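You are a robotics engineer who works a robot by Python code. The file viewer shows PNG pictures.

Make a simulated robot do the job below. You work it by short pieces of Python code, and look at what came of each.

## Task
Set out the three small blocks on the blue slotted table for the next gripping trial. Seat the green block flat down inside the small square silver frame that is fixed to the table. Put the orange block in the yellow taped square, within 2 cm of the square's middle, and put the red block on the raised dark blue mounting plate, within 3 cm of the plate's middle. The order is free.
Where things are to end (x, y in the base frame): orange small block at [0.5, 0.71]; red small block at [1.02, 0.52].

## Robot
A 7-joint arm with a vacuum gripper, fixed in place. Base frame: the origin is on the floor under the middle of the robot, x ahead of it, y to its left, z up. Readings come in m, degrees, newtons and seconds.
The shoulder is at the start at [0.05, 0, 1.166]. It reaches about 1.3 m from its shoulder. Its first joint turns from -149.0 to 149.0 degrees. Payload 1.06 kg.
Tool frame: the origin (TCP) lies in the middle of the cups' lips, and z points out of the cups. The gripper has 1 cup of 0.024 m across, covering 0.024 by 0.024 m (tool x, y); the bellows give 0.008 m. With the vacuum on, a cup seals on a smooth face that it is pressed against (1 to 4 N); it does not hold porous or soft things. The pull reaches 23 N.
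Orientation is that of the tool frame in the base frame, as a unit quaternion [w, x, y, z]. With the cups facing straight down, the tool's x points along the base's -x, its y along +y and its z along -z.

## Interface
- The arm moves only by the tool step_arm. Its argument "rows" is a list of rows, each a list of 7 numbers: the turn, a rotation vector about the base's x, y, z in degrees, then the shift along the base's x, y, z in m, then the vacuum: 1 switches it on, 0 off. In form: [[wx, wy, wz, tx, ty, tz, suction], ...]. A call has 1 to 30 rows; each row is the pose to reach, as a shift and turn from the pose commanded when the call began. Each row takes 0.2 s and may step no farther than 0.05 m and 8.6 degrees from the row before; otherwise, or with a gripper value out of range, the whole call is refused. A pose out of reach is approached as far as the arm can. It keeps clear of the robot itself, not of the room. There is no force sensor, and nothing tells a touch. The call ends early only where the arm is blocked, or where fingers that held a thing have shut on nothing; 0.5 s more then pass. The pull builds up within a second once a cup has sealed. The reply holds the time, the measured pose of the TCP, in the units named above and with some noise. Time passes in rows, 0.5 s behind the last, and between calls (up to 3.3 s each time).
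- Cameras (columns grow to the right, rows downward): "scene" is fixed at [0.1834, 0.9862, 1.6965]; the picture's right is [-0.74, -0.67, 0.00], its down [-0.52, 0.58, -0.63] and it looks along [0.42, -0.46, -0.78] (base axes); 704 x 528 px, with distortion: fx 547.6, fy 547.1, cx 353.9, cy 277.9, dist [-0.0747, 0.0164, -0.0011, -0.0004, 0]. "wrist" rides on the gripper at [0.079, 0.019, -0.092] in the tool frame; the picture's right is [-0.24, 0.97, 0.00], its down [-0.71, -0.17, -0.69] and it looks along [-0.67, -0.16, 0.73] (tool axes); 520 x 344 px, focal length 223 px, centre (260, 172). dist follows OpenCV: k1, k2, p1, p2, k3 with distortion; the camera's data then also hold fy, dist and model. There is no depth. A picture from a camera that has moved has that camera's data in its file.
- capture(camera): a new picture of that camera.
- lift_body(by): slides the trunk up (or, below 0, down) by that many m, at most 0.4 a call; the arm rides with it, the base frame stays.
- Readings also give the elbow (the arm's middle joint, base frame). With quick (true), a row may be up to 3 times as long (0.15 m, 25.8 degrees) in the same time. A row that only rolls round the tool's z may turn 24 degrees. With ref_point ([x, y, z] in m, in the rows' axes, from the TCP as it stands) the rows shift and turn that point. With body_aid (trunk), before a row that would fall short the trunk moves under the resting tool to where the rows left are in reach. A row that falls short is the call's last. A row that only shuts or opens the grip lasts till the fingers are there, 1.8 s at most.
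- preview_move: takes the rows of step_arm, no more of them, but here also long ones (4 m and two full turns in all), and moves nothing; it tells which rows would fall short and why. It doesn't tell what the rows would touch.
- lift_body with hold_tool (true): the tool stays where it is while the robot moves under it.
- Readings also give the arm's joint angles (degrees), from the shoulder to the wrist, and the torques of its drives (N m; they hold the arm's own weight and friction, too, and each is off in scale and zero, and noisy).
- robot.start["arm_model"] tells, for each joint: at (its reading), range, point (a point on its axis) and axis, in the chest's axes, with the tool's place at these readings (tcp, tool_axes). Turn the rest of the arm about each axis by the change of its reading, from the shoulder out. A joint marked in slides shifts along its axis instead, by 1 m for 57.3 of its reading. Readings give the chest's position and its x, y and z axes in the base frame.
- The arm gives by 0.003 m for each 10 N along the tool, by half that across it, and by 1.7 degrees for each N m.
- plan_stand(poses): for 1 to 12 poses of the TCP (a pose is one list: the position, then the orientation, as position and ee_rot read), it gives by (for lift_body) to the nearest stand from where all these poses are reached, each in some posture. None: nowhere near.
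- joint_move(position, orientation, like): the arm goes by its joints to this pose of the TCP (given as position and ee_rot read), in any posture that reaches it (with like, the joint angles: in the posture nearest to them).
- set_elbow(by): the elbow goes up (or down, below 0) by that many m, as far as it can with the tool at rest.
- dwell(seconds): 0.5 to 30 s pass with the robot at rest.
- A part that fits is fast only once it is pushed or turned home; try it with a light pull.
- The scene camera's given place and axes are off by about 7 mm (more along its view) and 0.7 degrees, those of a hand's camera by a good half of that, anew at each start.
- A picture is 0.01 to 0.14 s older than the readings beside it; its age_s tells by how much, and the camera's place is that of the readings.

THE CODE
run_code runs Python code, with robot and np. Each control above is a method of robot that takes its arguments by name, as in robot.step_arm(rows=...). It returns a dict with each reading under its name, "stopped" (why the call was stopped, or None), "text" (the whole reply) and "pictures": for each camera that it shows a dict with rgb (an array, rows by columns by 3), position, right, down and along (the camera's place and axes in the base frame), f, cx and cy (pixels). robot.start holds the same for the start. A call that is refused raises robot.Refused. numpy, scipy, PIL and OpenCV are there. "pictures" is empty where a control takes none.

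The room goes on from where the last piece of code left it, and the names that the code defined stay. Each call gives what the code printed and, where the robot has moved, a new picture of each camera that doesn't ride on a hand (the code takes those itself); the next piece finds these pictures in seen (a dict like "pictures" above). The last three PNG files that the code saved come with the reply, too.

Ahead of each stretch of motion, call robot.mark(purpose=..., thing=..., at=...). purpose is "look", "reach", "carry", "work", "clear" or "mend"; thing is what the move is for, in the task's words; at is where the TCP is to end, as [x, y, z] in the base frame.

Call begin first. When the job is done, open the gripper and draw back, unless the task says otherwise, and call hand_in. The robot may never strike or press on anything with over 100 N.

Request:
begin()

```text
The code runs in /workdir/runs/start0.
t: 0.0
position: [0.2084, 0.6452, 1.0598]
ee_rot: [0.001, 0.0, 1.0, 0.0]
joint angles: [-76.2, 97.6, 3.5, 7.4, 0.0, -97.6, 76.2]
joint torques: [1.46, 17.54, 5.14, 1.96, 0.18, -0.03, -0.09]
elbow: [0.1859, 0.5496, 1.2414]
trunk travel left (down, up): [-0.661, 0.049]
chest position: [0.0003, -0.0005, 1.1658]
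chest axes: [[1.0, 0.0, 0.0], [0.0, 1.0, -0.0002], [0.0, 0.0002, 1.0]]
at 0 s; pictures: scene
```

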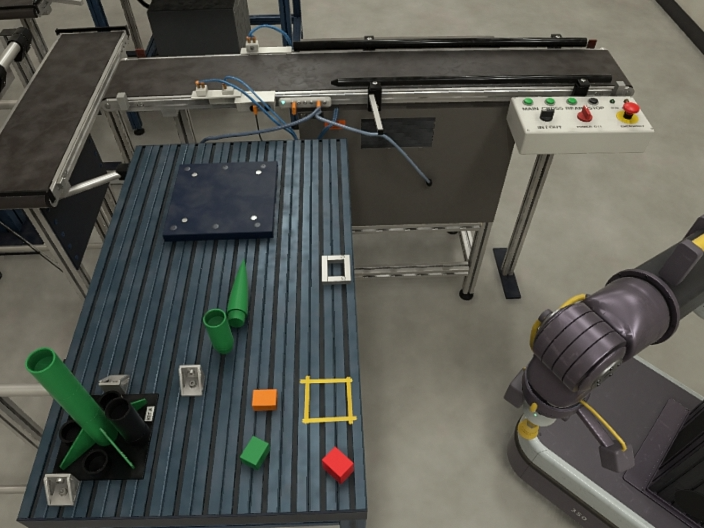

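```python
from PIL import Image
import cv2, json
s=robot.start
for k,v in s.items():
    if k!='pictures': print(k, v)
p=s['pictures']['scene']
for k,v in p.items():
    if k!='rgb': print(k,v)
im=Image.fromarray(p['rgb'])
im.resize((1408,1056),Image.LANCZOS).save('a.png')
im.crop((220,360,380,500)).resize((1280,1120),Image.BICUBIC).save('b.png')
w=robot.capture(camera='wrist')
pw=w['pictures']['wrist']
for k,v in pw.items():
    if k!='rgb': print(k,v)
Image.fromarray(pw['rgb']).resize((1040,688),Image.LANCZOS).save('c.png')
```

```text
stopped None
text t: 0.0
position: [0.2084, 0.6452, 1.0598]
ee_rot: [0.001, 0.0, 1.0, 0.0]
joint angles: [-76.2, 97.6, 3.5, 7.4, 0.0, -97.6, 76.2]
joint torques: [1.46, 17.54, 5.14, 1.96, 0.18, -0.03, -0.09]
elbow: [0.1859, 0.5496, 1.2414]
trunk travel left (down, up): [-0.661, 0.049]
chest position: [0.0003, -0.0005, 1.1658]
chest axes: [[1.0, 0.0, 0.0], [0.0, 1.0, -0.0002], [0.0, 0.0002, 1.0]]
t 0.0
position [0.2084, 0.6452, 1.0598]
ee_rot [0.001, 0.0, 1.0, 0.0]
joint angles [-76.2, 97.6, 3.5, 7.4, 0.0, -97.6, 76.2]
joint torques [1.46, 17.54, 5.14, 1.96, 0.18, -0.03, -0.09]
elbow [0.1859, 0.5496, 1.2414]
trunk travel left (down, up) [-0.661, 0.049]
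chest position [0.0003, -0.0005, 1.1658]
chest axes [[1.0, 0.0, 0.0], [0.0, 1.0, -0.0002], [0.0, 0.0002, 1.0]]
arm_model {'at': [-76.22, 97.57, 3.52, 7.39, 0.0, -97.57, 76.22], 'range': [[-147.0, 147.0], [38.0, 138.0], [0.0, 18.0], [0.0, 18.0], [-164.0, 164.0], [-115.0, 115.0], [-172.0, 172.0]], 'point': [[0.05, -0.0002, -0.1299], [0.05, -0.0002, 0.0001], [0.1495, 0.4054, 0.0557], [0.1847, 0.5489, 0.0753], [0.1847, 0.5489, 0.0753], [0.2084, 0.6452, 0.0885], [0.2084, 0.6452, 0.0235]], 'axis': [[0.0, 0.0002, -1.0], [0.9712, -0.2383, -0.0001], [0.2362, 0.9627, 0.1319], [0.2362, 0.9627, 0.1319], [0.2362, 0.9627, 0.1319], [0.9712, -0.2383, 0.0], [0.0, 0.0001, -1.0]], 'slides': [False, False, True, True, False, False, False], 'tcp': [0.2084, 0.6452, -0.1045], 'tool_axes': [[-1.0, 0.0, 0.0], [0.0, 1.0, 0.0001], [0.0, 0.0001, -1.0]]}
position [0.1834 0.9862 1.6965]
right [-0.7398 -0.6729  0.    ]
down [-0.5234  0.5755 -0.6284]
along [ 0.4228 -0.4648 -0.7779]
f 547.6
cx 353.9
cy 277.9
fy 547.1
dist [-0.0747  0.0164 -0.0011 -0.0004  0.    ]
model radial
age_s 0.068
position [0.1282 0.666  1.1529]
right [ 0.2343  0.9722 -0.0016]
down [ 0.708  -0.1695  0.6856]
along [ 0.6662 -0.1617 -0.728 ]
f 223.2
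cx 260.0
cy 172.0
age_s 0.027
at 0 s; pictures: a.png, b.png, c.png
```

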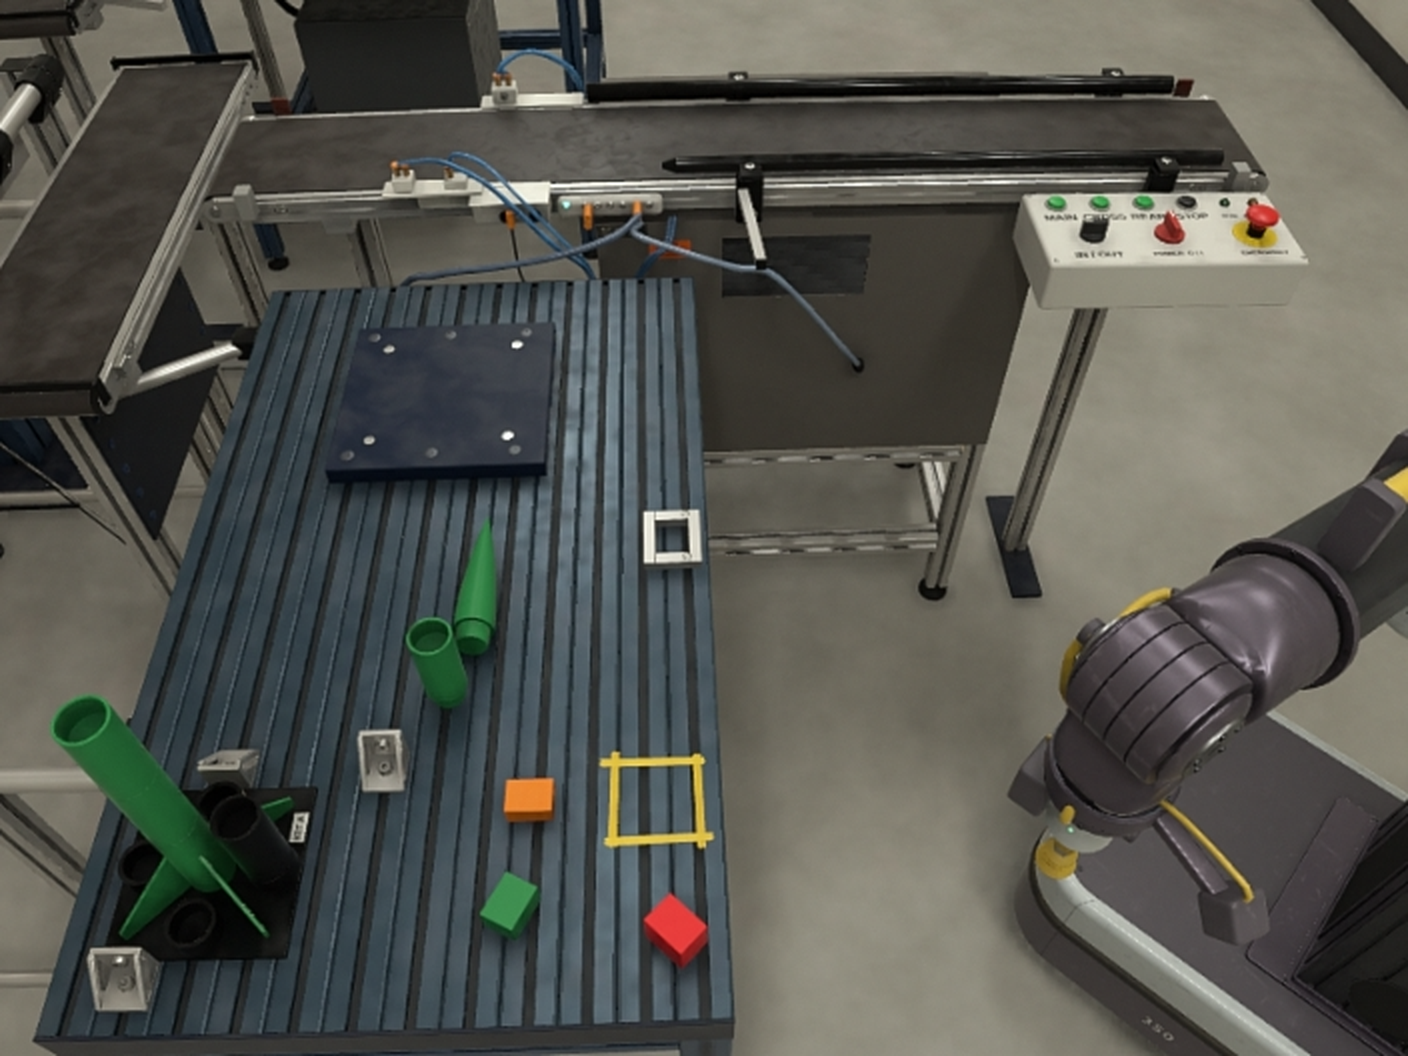

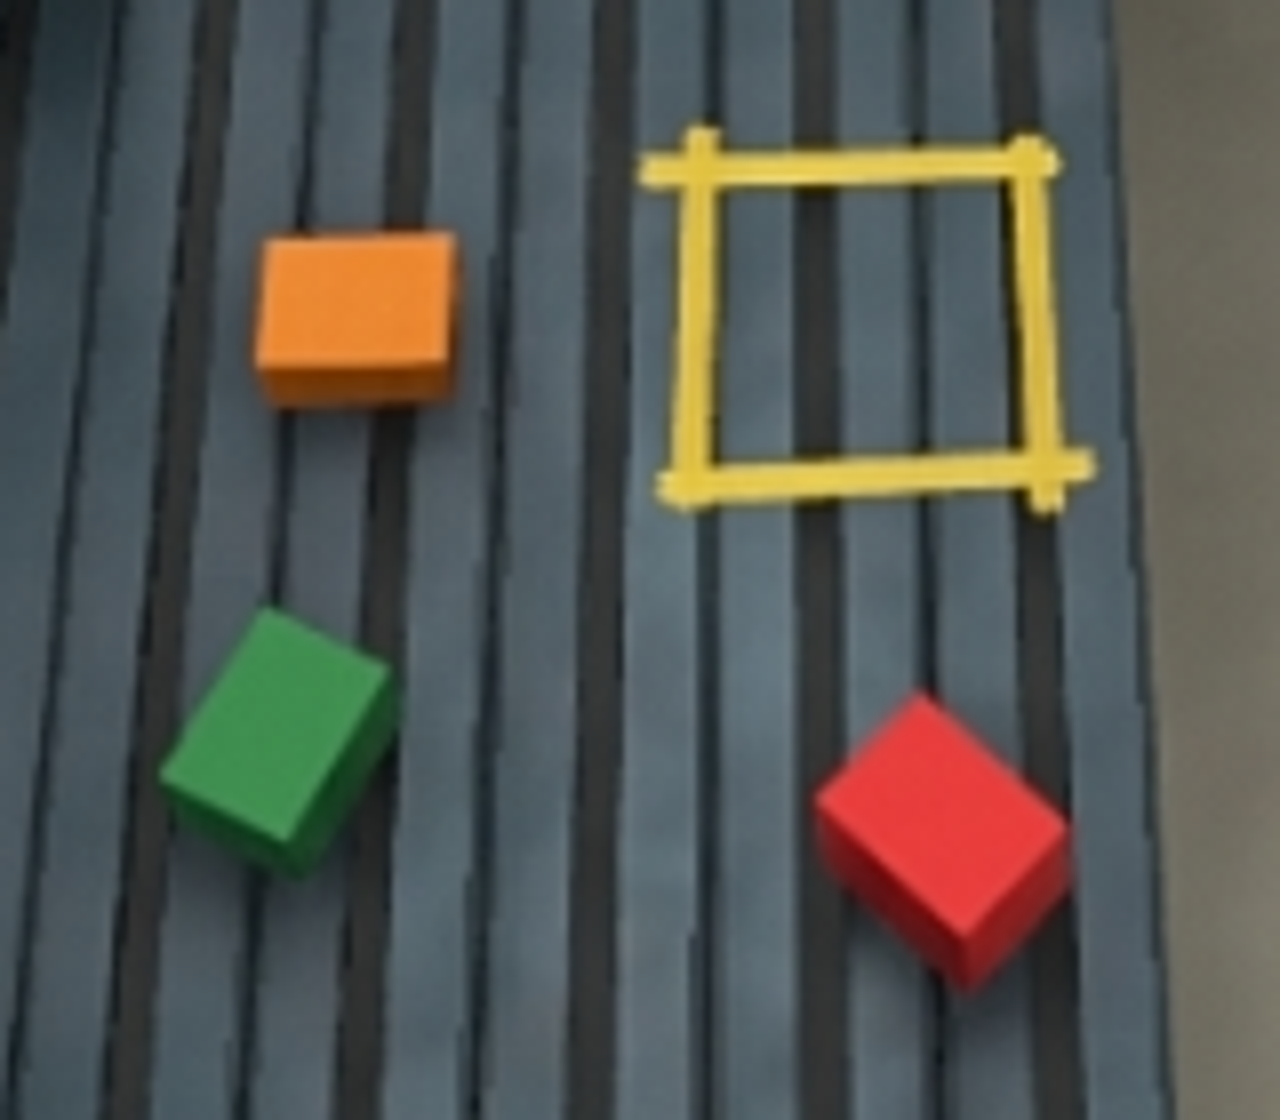

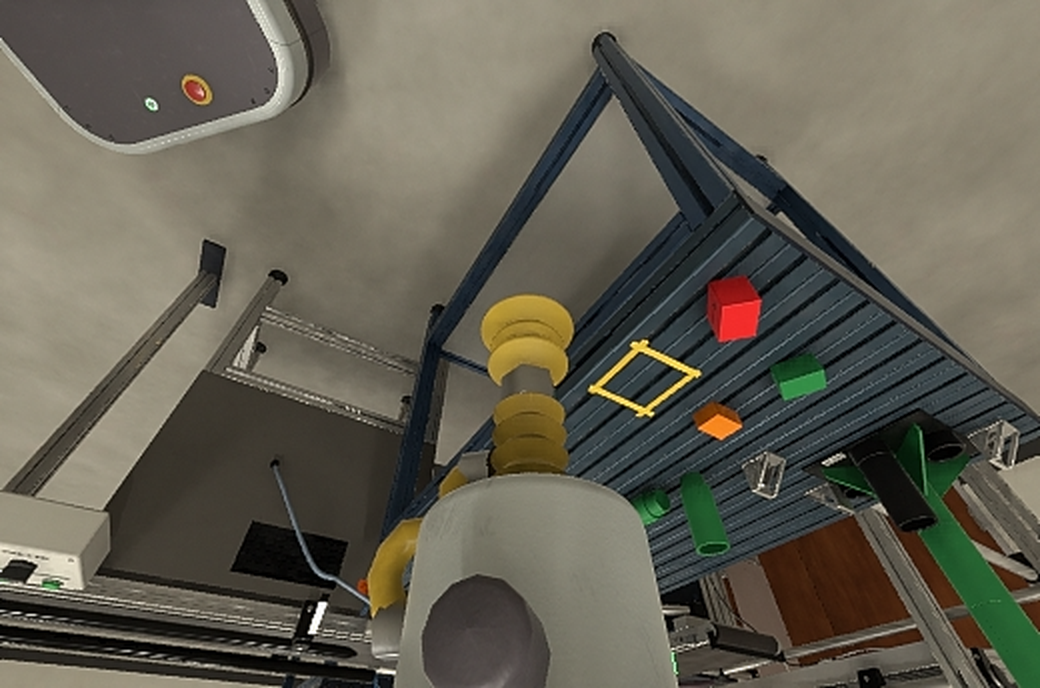

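```python
S0=robot.start['pictures']['scene']; W0=pw
def Rm(c): 
    R=np.array([c['right'],c['down'],c['along']],float)
    U,_,Vt=np.linalg.svd(R); return U@Vt
def KK(c): return np.array([[c['f'],0,c['cx']],[0,c.get('fy',c['f']),c['cy']],[0,0,1.]])
def DD(c): return np.array(c.get('dist',np.zeros(5)),float)
def ray(c,uv):
    n=cv2.undistortPoints(np.array([[uv]],float),KK(c),DD(c))[0,0]
    d=Rm(c).T@np.array([n[0],n[1],1]); return d/np.linalg.norm(d)
def onz(c,uv,z):
    d=ray(c,uv); o=np.array(c['position']); return o+d*(z-o[2])/d[2]
def proj(c,P):
    P=np.atleast_2d(np.array(P,float)); Q=(P-np.array(c['position']))@Rm(c).T
    return cv2.projectPoints(Q,np.zeros(3),np.zeros(3),KK(c),DD(c))[0][:,0]
def tri(obs):
    A=np.zeros((3,3));b=np.zeros(3)
    for c,uv in obs:
        d=ray(c,uv);M=np.eye(3)-np.outer(d,d);A+=M;b+=M@np.array(c['position'])
    P=np.linalg.solve(A,b)
    return P,[np.round(proj(c,P)[0]-uv,1) for c,uv in obs]
def crop(c,box,k,name):
    im=Image.fromarray(c['rgb'] if isinstance(c,dict) else c).crop(box); im.resize((im.width*k,im.height*k),Image.BICUBIC).save(name)
# average several captures for less noise
def avgcap(cam,n=6):
    ps=[robot.capture(camera=cam)['pictures'][cam] for i in range(n)]
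    c=dict(ps[-1]); c['rgb']=np.clip(np.mean([q['rgb'].astype(float) for q in ps],0)+.5,0,255).astype(np.uint8)
    for k in ['position','right','down','along']: c[k]=np.mean([q[k] for q in ps],0)
    return c
S0=avgcap('scene'); W0=avgcap('wrist')
print(W0['position'],W0['right'],W0['down'],W0['along'])
crop(W0,(285,125,425,235),9,'a.png')
crop(S0,(310,240,365,295),20,'b.png')
crop(S0,(150,145,290,255),9,'c.png')
print(robot.capture(camera='wrist')['text'])
```

```text
[0.1282 0.666  1.1529] [ 0.2343  0.9722 -0.0016] [ 0.708  -0.1695  0.6856] [ 0.6662 -0.1617 -0.728 ]
taken
at 0 s; pictures: a.png, b.png, c.png
```

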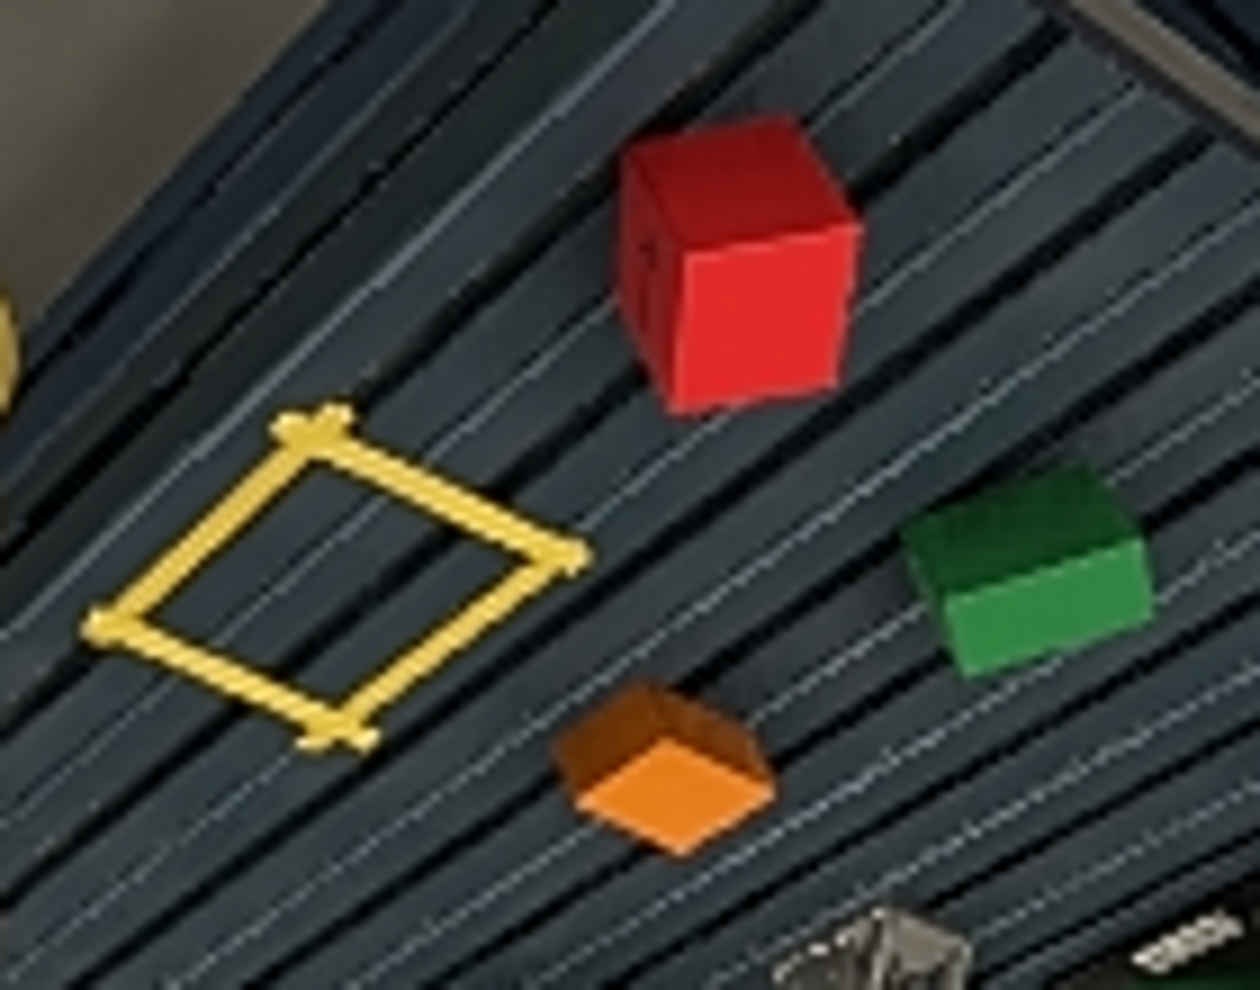

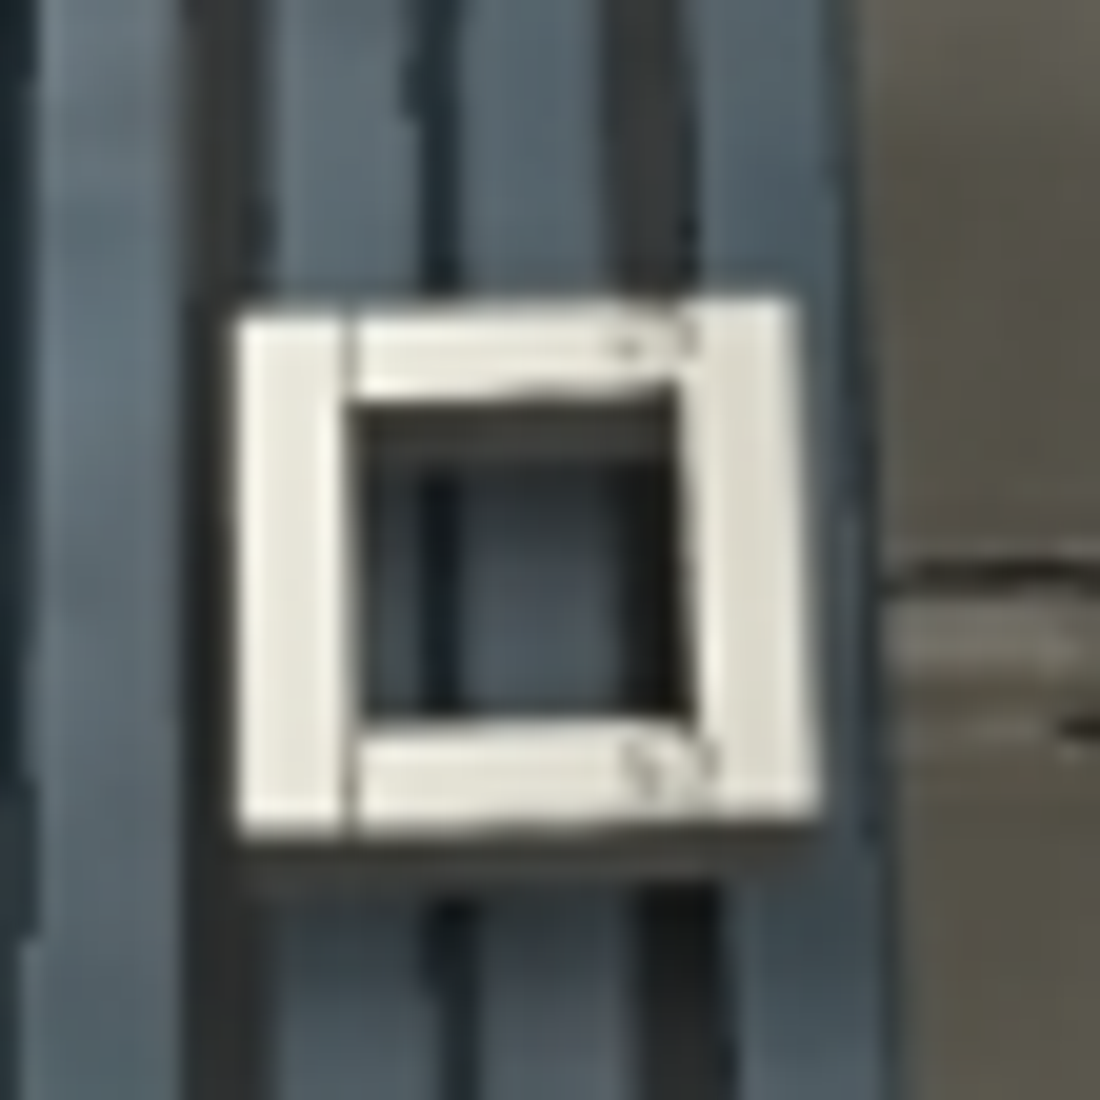

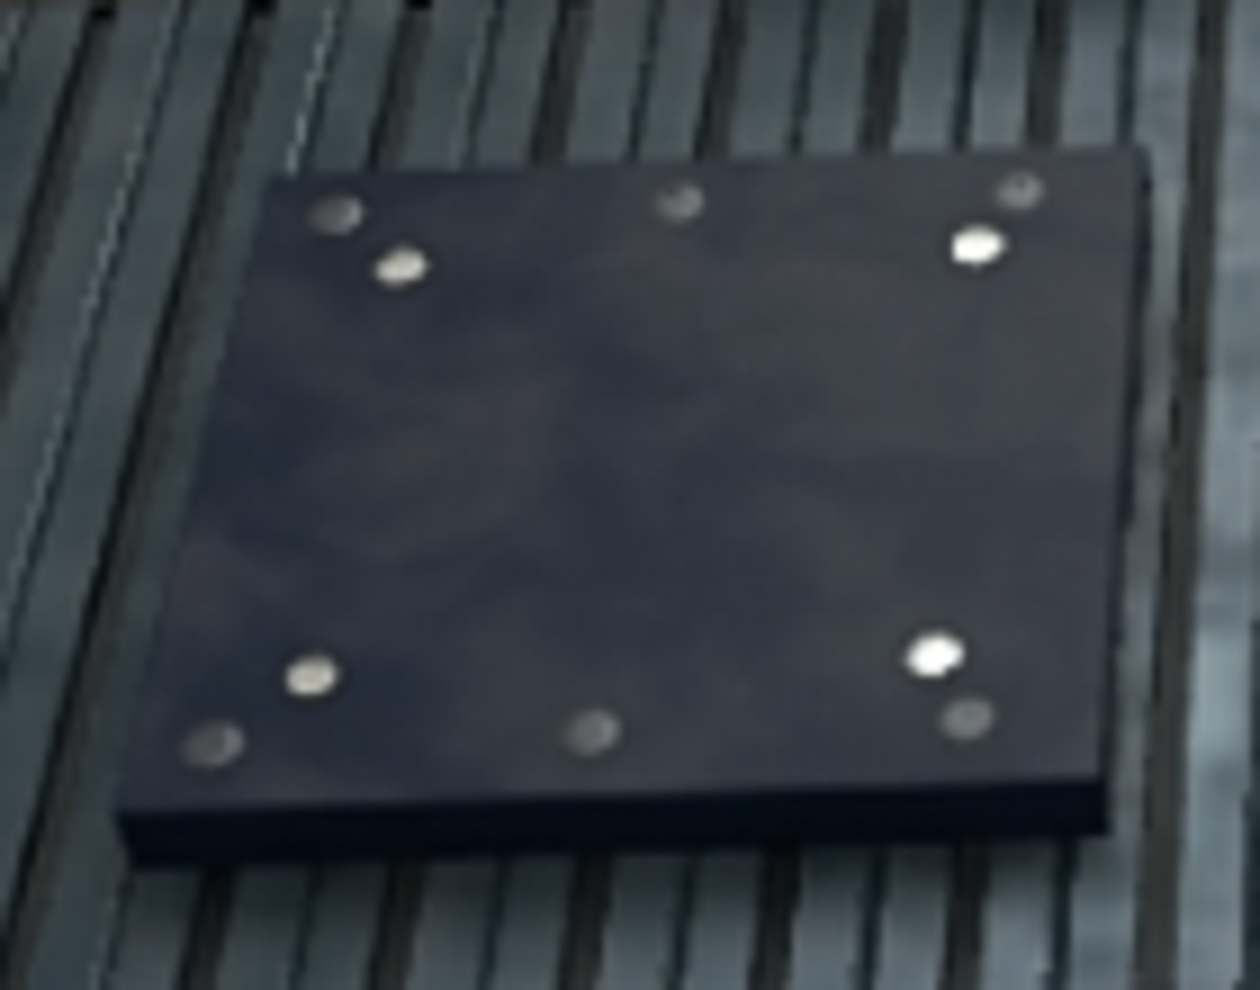

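```python
np.set_printoptions(precision=4,suppress=True,linewidth=150)
sb=lambda X,Y:(220+X/8,360+Y/8)
wa=lambda X,Y:(285+X/9,125+Y/9)
pairs={
'tape_fl':(sb(699,171),wa(338,725)),'tape_fr':(sb(1030,161),wa(108,625)),'tape_nr':(sb(1044,468),wa(316,435)),'tape_nl':(sb(690,487),wa(566,555)),
'red_far':(sb(921,689),wa(668,414)),'red_r':(sb(1071,827),wa(685,255)),'red_n':(sb(966,936),wa(860,222)),'red_l':(sb(814,800),wa(836,385)),
'gr_far':(sb(268,604),wa(968,680)),'gr_r':(sb(392,667),wa(942,598)),'gr_n':(sb(287,843),wa(1140,535)),'gr_l':(sb(159,776),wa(1155,615)),
'or_fl':(sb(265,238),wa(682,857)),'or_fr':(sb(455,231),wa(573,803)),'or_nr':(sb(449,361),wa(668,738)),'or_nl':(sb(255,367),wa(778,795))}
T={}
for k,(a,b) in pairs.items():
    P,r=tri([(S0,a),(W0,b)]);T[k]=P;print(k,P,r)
for g in ['tape','red','gr','or']:
    Q=np.array([v for k,v in T.items() if k.startswith(g)]);print(g,Q.mean(0),np.linalg.norm(Q-np.roll(Q,1,0),axis=1))
```

```text
tape_fl [0.5494 0.7056 0.8415] [array([-0.5,  2.2]), array([-1.2,  1.2])]
tape_fr [0.4982 0.6548 0.8412] [array([-0.5,  1.9]), array([-1.2,  1.1])]
tape_nr [0.4466 0.706  0.8418] [array([-0.3,  2.2]), array([-1.3,  1.4])]
tape_nl [0.4976 0.759  0.8425] [array([-0.3,  2.3]), array([-1.3,  1.4])]
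red_far [0.4224 0.7668 0.8755] [array([-0.1,  2.3]), array([-1.3,  1.6])]
red_r [0.3823 0.7674 0.8762] [array([0.1, 2.2]), array([-1.3,  1.7])]
red_n [0.3824 0.7963 0.8761] [array([0.2, 2.5]), array([-1.5,  2. ])]
red_l [0.422  0.7968 0.8758] [array([0. , 2.4]), array([-1.4,  1.7])]
gr_far [0.5324 0.8399 0.8668] [array([-0.2,  2.5]), array([-1.4,  1.5])]
gr_r [0.5054 0.8315 0.8641] [array([-0.2,  2.6]), array([-1.4,  1.6])]
gr_n [0.4941 0.8691 0.8639] [array([-0. ,  2.6]), array([-1.4,  1.6])]
gr_l [0.5222 0.8775 0.8641] [array([-0.1,  2.7]), array([-1.5,  1.6])]
or_fl [0.5974 0.7849 0.8609] [array([-0.4,  2.1]), array([-1.1,  1.1])]
or_fr [0.5687 0.7572 0.8606] [array([-0.5,  2.5]), array([-1.3,  1.4])]
or_nr [0.5475 0.7783 0.8606] [array([-0.4,  2.5]), array([-1.4,  1.5])]
or_nl [0.5765 0.806  0.8605] [array([-0.4,  2.2]), array([-1.2,  1.2])]
tape [0.498  0.7063 0.8418] [0.0744 0.0721 0.0727 0.0735]
red [0.4023 0.7818 0.8759] [0.0299 0.0401 0.0289 0.0396]
gr [0.5135 0.8545 0.8647] [0.039  0.0283 0.0392 0.0293]
or [0.5725 0.7816 0.8606] [0.0297 0.0399 0.0299 0.0401]
at 0 s; pictures: none, as the robot has not moved
```

```python
sf=lambda X,Y:(310+X/20,240+Y/20)
sp=lambda X,Y:(150+X/9,145+Y/9)
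def rect(c,pts,z):
    Q=np.array([onz(c,p,z) for p in pts]);E=np.roll(Q,-1,0)-Q
    print(' c',Q.mean(0),'len',np.linalg.norm(E,axis=1),'ang',np.degrees(np.arctan2(E[:,1],E[:,0])).round(1));return Q
fin=[sf(350,403),sf(680,390),sf(700,718),sf(355,730)]
fout=[sf(233,312),sf(795,297),sf(820,815),sf(238,838)]
for z in [0.85,0.855]:
    rect(S0,fin,z);rect(S0,fout,z)
pl=[sp(272,180),sp(1140,145),sp(1100,775),sp(115,815)]
for z in [0.855,0.86,0.865]: rect(S0,pl,z)
for g in ['tape','red','gr','or']:
    z=np.mean([v[2] for k,v in T.items() if k.startswith(g)])
    print(g);rect(S0,[v[0] for k,v in pairs.items() if k.startswith(g)],z);rect(W0,[v[1] for k,v in pairs.items() if k.startswith(g)],z)
def height(c,top,bot,z0):
    B=onz(c,bot,z0);hs=np.arange(0,0.5,0.0002);e=[np.linalg.norm(proj(c,B+[0,0,h])[0]-top) for h in hs];i=np.argmin(e);return B,hs[i],e[i]
print('plate',height(S0,sp(1100,775),sp(1108,835),.841),height(S0,sp(115,815),sp(135,870),.841))
print('frame',height(S0,sf(820,815),sf(825,880),.841))
print('red',height(S0,sb(966,936),sb(968,995),.841),height(W0,wa(860,222),wa(790,115),.841))
print('gr',height(S0,sb(287,843),sb(300,882),.841),height(W0,wa(1140,535),wa(1090,462),.841))
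print('or',height(S0,sb(449,361),sb(455,402),.841),height(W0,wa(668,738),wa(643,680),.841))
print('tube',height(S0,(215,317),(224.5,345),.841))
print('rocket',height(S0,(41,360),(103,436),.841))
print('cone',onz(S0,(244,259),.85),onz(S0,(237,318),.86))
```

```text
c [0.6876 0.4854 0.85  ] len [0.0337 0.0433 0.0344 0.0431] ang [-134.7  135.6   44.9  -45.3]
 c [0.6873 0.4856 0.85  ] len [0.0578 0.0683 0.0576 0.0692] ang [-135.7  134.6   45.2  -45.2]
 c [0.6846 0.4884 0.855 ] len [0.0335 0.043  0.0342 0.0428] ang [-134.7  135.6   44.9  -45.3]
 c [0.6844 0.4886 0.855 ] len [0.0574 0.0679 0.0572 0.0688] ang [-135.7  134.6   45.2  -45.2]
 c [1.0195 0.5061 0.855 ] len [0.2316 0.2327 0.2332 0.2327] ang [-134.7  135.1   45.3  -45.3]
 c [1.0146 0.5089 0.86  ] len [0.2302 0.2314 0.2318 0.2313] ang [-134.7  135.1   45.3  -45.3]
 c [1.0096 0.5118 0.865 ] len [0.2288 0.23   0.2304 0.2299] ang [-134.7  135.1   45.3  -45.3]
tape
 c [0.5002 0.703  0.8418] len [0.0723 0.0722 0.0738 0.0739] ang [-135.7  134.9   45.7  -46.2]
 c [0.4944 0.7091 0.8418] len [0.0718 0.0722 0.0738 0.0734] ang [-135.   135.2   45.9  -46.4]
red
 c [0.4048 0.7792 0.8759] len [0.04   0.0288 0.0394 0.0299] ang [179.   89.1   0.6 -89.7]
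 c [0.3988 0.7836 0.8759] len [0.0391 0.0289 0.0392 0.0299] ang [179.2  91.1   0.6 -89.2]
gr
 c [0.5166 0.8515 0.8647] len [0.0291 0.0396 0.0295 0.0397] ang [-164.2  106.8   15.9  -73.9]
 c [0.5092 0.8563 0.8647] len [0.0321 0.0386 0.0291 0.0384] ang [-162.2  107.    17.2  -68.6]
or
 c [0.5752 0.7782 0.8606] len [0.0402 0.0301 0.0403 0.0298] ang [-135.   134.8   44.6  -45.4]
 c [0.5682 0.7839 0.8606] len [0.0403 0.0297 0.04   0.03  ] ang [-137.5  135.5   42.9  -44. ]
plate (array([0.8505, 0.5096, 0.841 ]), np.float64(0.0204), np.float64(0.2163609236111558)) (array([1.0146, 0.6734, 0.841 ]), np.float64(0.0188), np.float64(0.1491209416251259))
frame (array([0.6418, 0.4901, 0.841 ]), np.float64(0.010400000000000001), np.float64(0.23020887953127786))
red (array([0.3855, 0.7937, 0.841 ]), np.float64(0.0342), np.float64(0.17917287256107897)) (array([0.3811, 0.799 , 0.841 ]), np.float64(0.0328), np.float64(0.16371067381497026))
gr (array([0.4979, 0.8666, 0.841 ]), np.float64(0.0212), np.float64(0.33911125841561923)) (array([0.4913, 0.8714, 0.841 ]), np.float64(0.0218), np.float64(0.05170399724834809))
or (array([0.551 , 0.7753, 0.841 ]), np.float64(0.019), np.float64(0.5520849041964674)) (array([0.5457, 0.7812, 0.841 ]), np.float64(0.0178), np.float64(0.17571157700666892))
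tube (array([0.7174, 0.7522, 0.841 ]), np.float64(0.0896), np.float64(0.2493191523109171))
rocket (array([0.7288, 1.0043, 0.841 ]), np.float64(0.23920000000000002), np.float64(4.3545164880686515))
cone [0.8437 0.5951 0.85  ] [0.7343 0.7037 0.86  ]
at 0 s; pictures: none, as the robot has not moved
```

```python
from scipy.spatial.transform import Rotation as Rot
from scipy.interpolate import CubicSpline
cmd=np.array([0.2084,0.6452,1.0598]); cyaw=0.0
LOG=[]
def rounded(pts,r):
    pts=[np.array(p,float) for p in pts];out=[pts[0]]
    for i in range(1,len(pts)-1):
        a,b,c=pts[i-1:i+2];la=np.linalg.norm(b-a);lc=np.linalg.norm(c-b)
        ra=min(r,la*(0.75 if i==1 else .5));rc=min(r,lc*(0.75 if i==len(pts)-2 else .5))
        p0=b+(a-b)/la*ra;p2=b+(c-b)/lc*rc
        for t in np.linspace(0,1,20): out.append((1-t)**2*p0+2*t*(1-t)*b+t*t*p2)
    out.append(pts[-1]);return np.array(out)
def mkrows(way,suc,yaw=None,vmax=0.045,acc=0.014,r=0.08,yspan=(0,1)):
    P=rounded([cmd]+list(way),r);s=np.r_[0,np.cumsum(np.linalg.norm(np.diff(P,axis=0),axis=1))];L=s[-1]
    n=1
    while True:
        v=np.minimum(vmax,acc*np.minimum(np.arange(n)+.6,np.arange(n)[::-1]+.6))
        if v.sum()>=L:break
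        n+=1
    ss=np.cumsum(v)/v.sum()*L;dy=0 if yaw is None else yaw-cyaw;rows=[]
    for x in ss:
        p=np.array([np.interp(x,s,P[:,j]) for j in range(3)])-cmd
        u=np.clip((x/L-yspan[0])/(yspan[1]-yspan[0]),0,1);u=u*u*(3-2*u)
        rows.append([0,0,float(dy*u),*map(float,p),suc])
    return rows
def run(rows):
    global cmd,cyaw
    r=robot.step_arm(rows=rows)
    cmd=cmd+np.array(rows[-1][3:6]);cyaw+=rows[-1][2]
    LOG.append((cmd.copy(),cyaw,r));print(r['text']);print('cmd',cmd,cyaw,'stopped',r['stopped'],'err',np.array(r['position'])-cmd);return r
print(robot.plan_stand(poses=[[1.018,.517,.893,0,0,1,0],[1.018,.517,.99,0,0,1,0],[.4,.78,.873,0,0,1,0],[.687,.49,.86,0,0,1,0]])['text'])
print(robot.preview_move(rows=[[0,0,0,*(np.array(p)-cmd).tolist(),0] for p in [[.402,.783,.93],[.402,.783,.872],[.402,.783,.99],[1.018,.517,.99],[1.018,.517,.892]]])['text'])
rows=mkrows([[.385,.771,.99],[.402,.783,.925]],0);print(len(rows))
robot.mark(purpose='reach',thing='red block',at=[.402,.783,.874])
r=run(rows)
W1=avgcap('wrist',3);S1=avgcap('scene',3)
print(W1['position'])
crop(W1,(0,0,520,344),3,'a.png')
```

```text
by: None
every row is in reach
10
t: 2.5
position: [0.4032, 0.7825, 0.9238]
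ee_rot: [0.001, 0.0, 1.0, 0.0]
joint angles: [-65.7, 86.8, 9.1, 12.7, 0.0, -86.8, 65.7]
joint torques: [1.3, 23.71, -0.72, -2.69, 0.28, -0.07, -0.09]
elbow: [0.3609, 0.6916, 1.1243]
joints allow a turn about the tool's z of: [100.0, -230.0]
trunk travel left (down, up): [-0.661, 0.049]
chest position: [0.0003, -0.0005, 1.1658]
chest axes: [[1.0, 0.0, 0.0], [0.0, 1.0, -0.0001], [0.0, 0.0001, 1.0]]
cmd [0.402 0.783 0.925] 0.0 stopped None err [ 0.0012 -0.0005 -0.0012]
[0.323  0.802  1.0171]
at 3 s; pictures: scene, a.png
```

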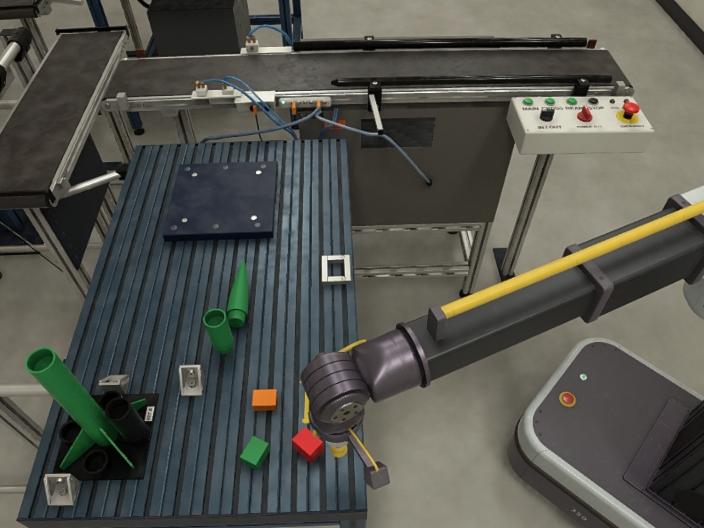

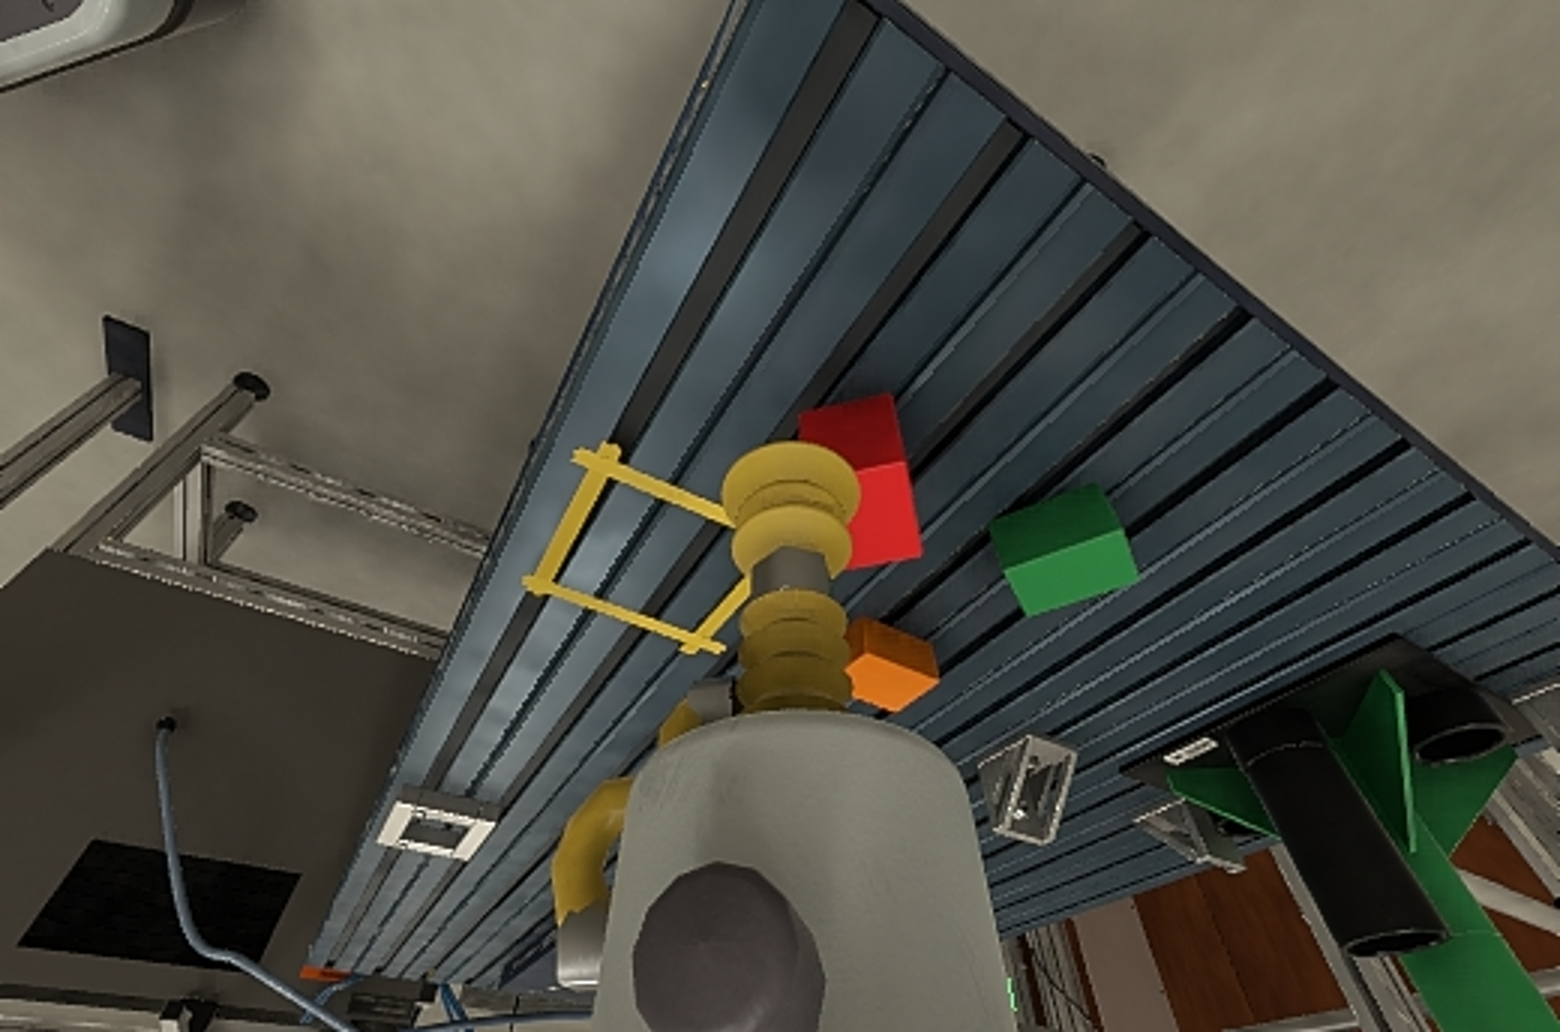

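```python
S1b=avgcap('scene',4);W1b=avgcap('wrist',4)
crop(S1b,(220,360,380,500),8,'a.png')
crop(W1b,(235,120,395,250),8,'b.png')
crop(W1b,(110,135,260,300),7,'c.png')
print(W1b['position'],W1b['right'],W1b['down'],W1b['along'])
```

```text
[0.323  0.802  1.0171] [0.235  0.972  0.0003] [ 0.7077 -0.1714  0.6854] [ 0.6663 -0.1608 -0.7282]
at 3 s; pictures: a.png, b.png, c.png
```

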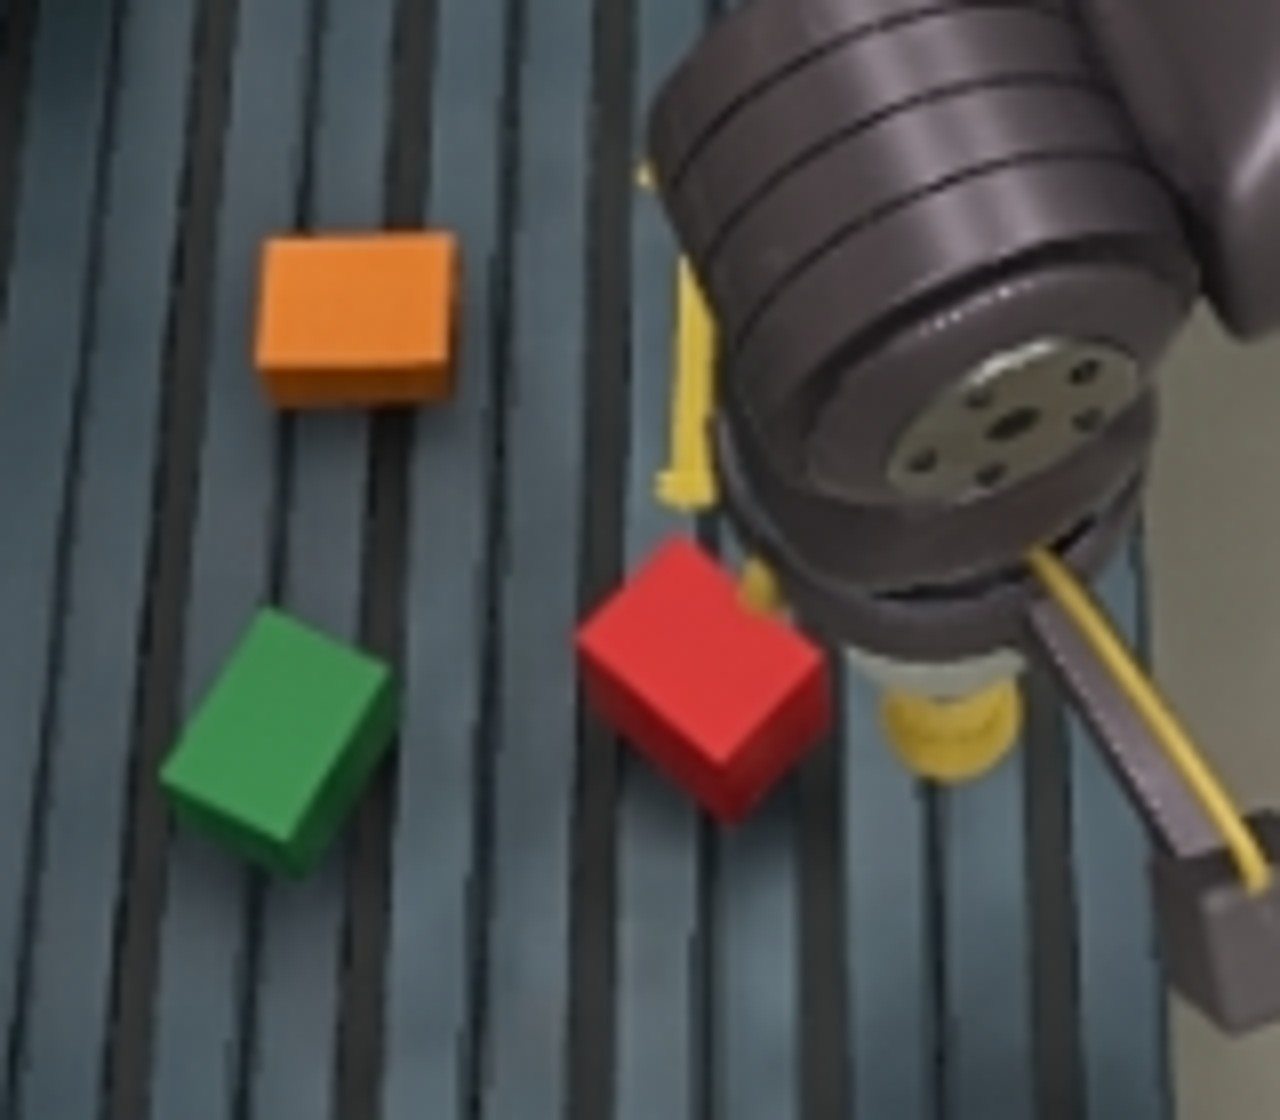

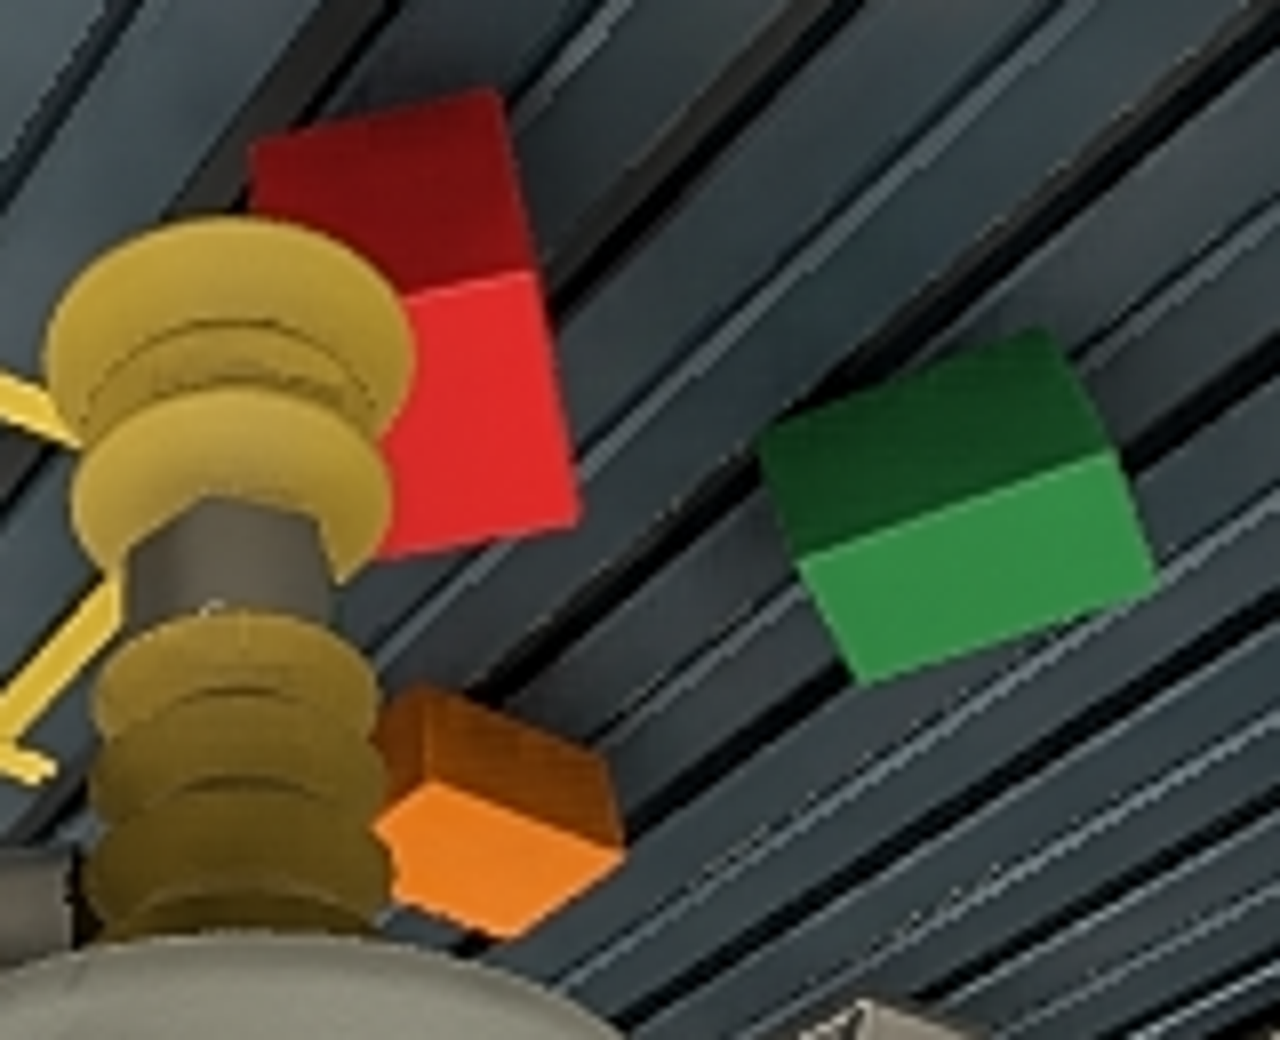

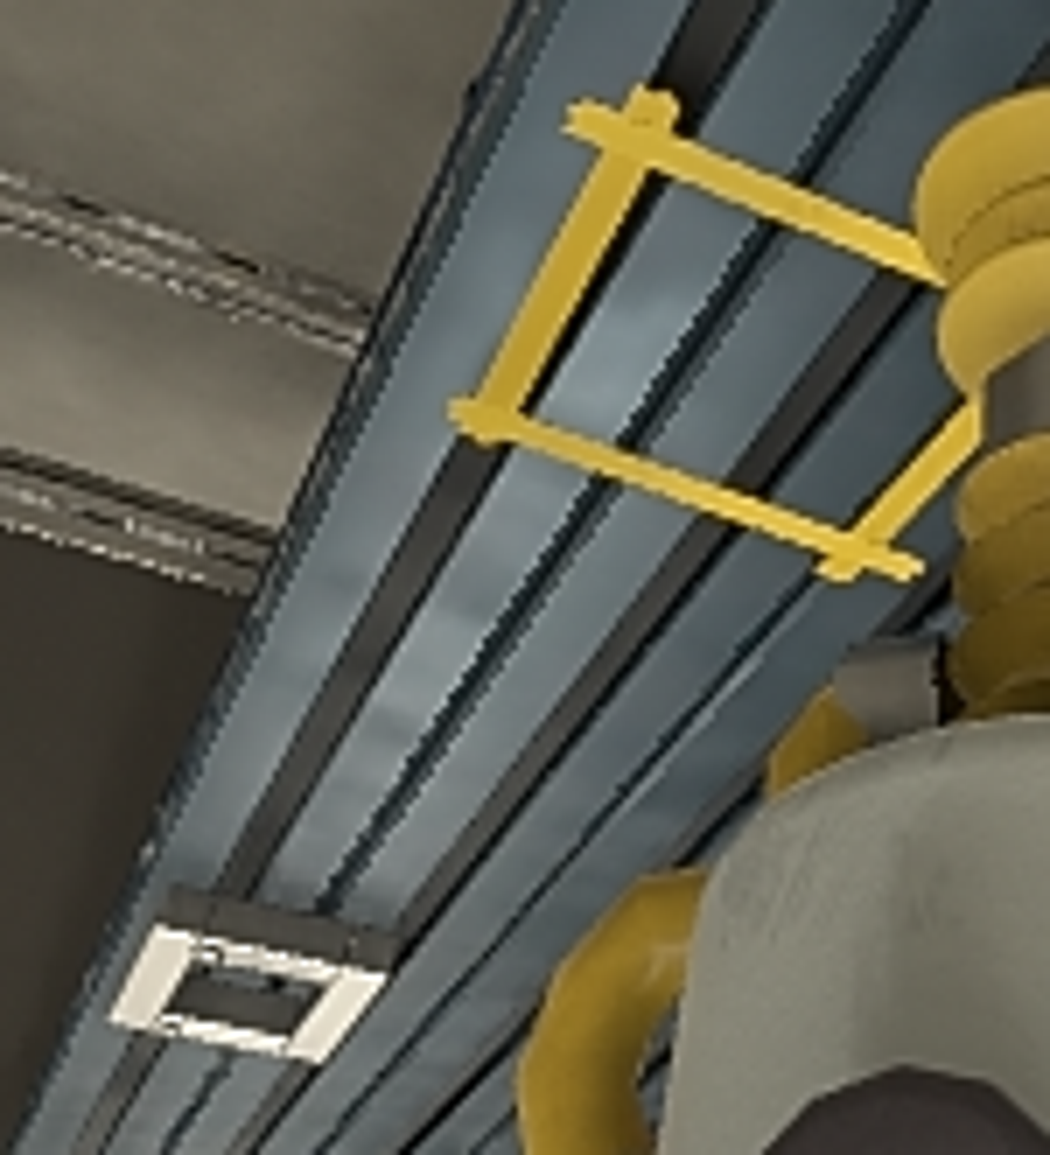

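```python
from scipy.optimize import least_squares
wb=lambda X,Y:(235+X/8,120+Y/8)
wc=lambda X,Y:(110+X/7,135+Y/7)
CAM={'S':S0,'W0':W0,'W1':W1b}
OBS=[]
for k,(a,b) in pairs.items(): OBS+=[('S',k,a),('W0',k,b)]
for k,p in zip(['fo_fl','fo_fr','fo_nr','fo_nl'],fout): OBS.append(('S',k,p))
for k,p in zip(['fi_fl','fi_fr','fi_nr','fi_nl'],fin): OBS.append(('S',k,p))
OBS+=[('S','r2_far',sb(680,531)),('S','r2_r',sb(825,657)),('S','r2_n',sb(721,765)),('S','r2_l',sb(574,637)),
('W1','r2_n',wb(533,270)),('W1','r2_l',wb(581,523)),('W1','r2b_n',wb(497,86)),('S','r2b_n',sb(729,828)),
('W1','gr_far',wb(862,688)),('W1','gr_r',wb(798,563)),('W1','gr_n',wb(1115,450)),('W1','gr_l',wb(1160,586)),
('W1','or_fl',wb(505,941)),('W1','or_nr',wb(430,781)),('W1','or_nl',wb(626,854)),
('W1','tape_nr',wc(636,135)),('W1','tape_fr',wc(493,420)),('W1','tape_fl',wc(856,551)),
('W1','fo_nr',wc(156,924)),('W1','fo_nl',wc(388,973)),('W1','fo_fl',wc(322,1063)),('W1','fo_fr',wc(107,1019)),
('W1','fi_nr',wc(195,958)),('W1','fi_nl',wc(326,987)),('W1','fi_fl',wc(288,1041)),('W1','fi_fr',wc(163,1014))]
LIP=[wb(43,360),wb(60,300),wb(110,247),wb(230,213),wb(340,243),wb(398,297),wb(415,355)]
def qR(q): return Rot.from_quat([q[1],q[2],q[3],q[0]]).as_matrix()
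# nominal hand-eye from readings
for c,rd in [(W0,robot.start),(W1b,LOG[-1][2])]:
    print('tcp in cam',Rm(c)@(np.array(rd['position'])-c['position']),proj(c,rd['position']))
tcp_cam=Rm(W1b)@(np.array(LOG[-1][2]['position'])-W1b['position']); Rtc=Rm(W1b)@qR(LOG[-1][2]['ee_rot'])
def corr(c,x):
    R=Rm(c);d=dict(c);d['position']=np.array(c['position'])+R.T@x[:3]
    R2=Rot.from_rotvec(x[3:6]).as_matrix().T@R;d['right'],d['down'],d['along']=R2;return d
def lipres(xw,rad):
    c=corr(dict(W0,position=np.zeros(3),right=[1,0,0],down=[0,1,0],along=[0,0,1]),xw);out=[]
    for uv in LIP:
        d=Rtc.T@ray(c,uv);o=Rtc.T@(c['position']-tcp_cam);P=o+d*(-0.0003-o[2])/d[2];out.append((np.hypot(P[0],P[1])-rad)/0.0004)
    return out
def BA(show=True):
    names=sorted({k for _,k,_ in OBS});views=[v for v in CAM if v!='S']
    P0=[]
    for n in names:
        o=[(CAM[v],uv) for v,k,uv in OBS if k==n];P0.append(tri(o)[0] if len(o)>1 else onz(o[0][0],o[0][1],.86))
    nv=len(views);groups={}
    for i,n in enumerate(names): groups.setdefault(n.split('_')[0],[]).append(i)
    def cams(x):
        C={'S':corr(S0,x[:6])}
        for i,v in enumerate(views): C[v]=corr(corr(CAM[v],x[13+6*i:19+6*i]),x[6:12])
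        return C
    idx={v:[(names.index(k),uv) for vv,k,uv in OBS if vv==v] for v in CAM}
    def f(x):
        C=cams(x);P=x[13+6*nv:].reshape(-1,3);r=[]
        for v in CAM:
            r+=list(((proj(C[v],P[[i for i,_ in idx[v]]])-np.array([u for _,u in idx[v]]))/0.35).ravel())
        r+=list(x[:3]/[.005,.005,.009])+list(x[3:6]/np.radians(.5))+list(x[6:9]/[.003,.003,.005])+list(x[9:12]/np.radians(.3))+[(x[12]-.012)/.0006]
        for i in range(nv): r+=list(x[13+6*i:16+6*i]/.0004)+list(x[16+6*i:19+6*i]/np.radians(.08))
        for g,ii in groups.items(): r+=list((P[ii,2]-P[ii,2].mean())/.0002)
        return np.array(r+lipres(x[6:12],x[12]))
    x0=np.r_[np.zeros(12),.012,np.zeros(6*nv),np.ravel(P0)]
    s=least_squares(f,x0,x_scale=1e-3,loss='soft_l1',f_scale=2);x=s.x
    P=x[13+6*nv:].reshape(-1,3);sd=np.sqrt(np.diag(np.linalg.inv(s.jac.T@s.jac)))
    print('cost',s.cost,'n',len(s.fun)-len(x));print('scene',x[:3],np.degrees(x[3:6]));print('wrist',x[6:9],np.degrees(x[9:12]),'sd',sd[6:9],'lip',x[12])
    for g,ii in groups.items(): print(g,len(ii),P[ii].mean(0),'sd',sd[13+6*nv:].reshape(-1,3)[ii].mean(0))
    return x,dict(zip(names,P)),cams(x)
X,PT,CC=BA()
```

```text
tcp in cam [-0.0013 -0.0035  0.1246] [[257.6975 165.6937]]
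tcp in cam [-0.0001 -0.0038  0.1245] [[259.7505 165.1026]]
cost 18.40739859094603 n 81
scene [-0.0006  0.0019 -0.0014] [-0.1302 -0.2254  0.0255]
wrist [-0.0022 -0.0001  0.0034] [-0.0342  0.0807  0.2302] sd [0.0004 0.0005 0.0039] lip 0.012444757995958981
fi 4 [0.689  0.4912 0.8472] sd [0.004  0.0024 0.0037]
fo 4 [0.6895 0.4908 0.846 ] sd [0.004  0.0025 0.0037]
gr 4 [0.5184 0.8571 0.8597] sd [0.0031 0.001  0.0033]
or 4 [0.5777 0.7831 0.8548] sd [0.0033 0.0011 0.0033]
r2 4 [0.4643 0.7918 0.8706] sd [0.003  0.001  0.0033]
r2b 1 [0.4448 0.8064 0.836 ] sd [0.003  0.0009 0.0038]
red 4 [0.4064 0.7837 0.8695] sd [0.0027 0.0009 0.0032]
tape 4 [0.5025 0.7075 0.8353] sd [0.003  0.0011 0.0033]
at 3 s; pictures: none, as the robot has not moved
```

```python
crop(S0,(508,410,548,450),25,'a.png');crop(S1b,(319,428,359,468),25,'b.png')
print(proj(CC['S'],robot.start['position']),proj(CC['S'],LOG[-1][2]['position']))
crop(W0,(234,140,294,200),18,'c.png')
```

```text
[[527.7532 429.578 ]] [[338.9935 449.1101]]
at 3 s; pictures: a.png, b.png, c.png
```

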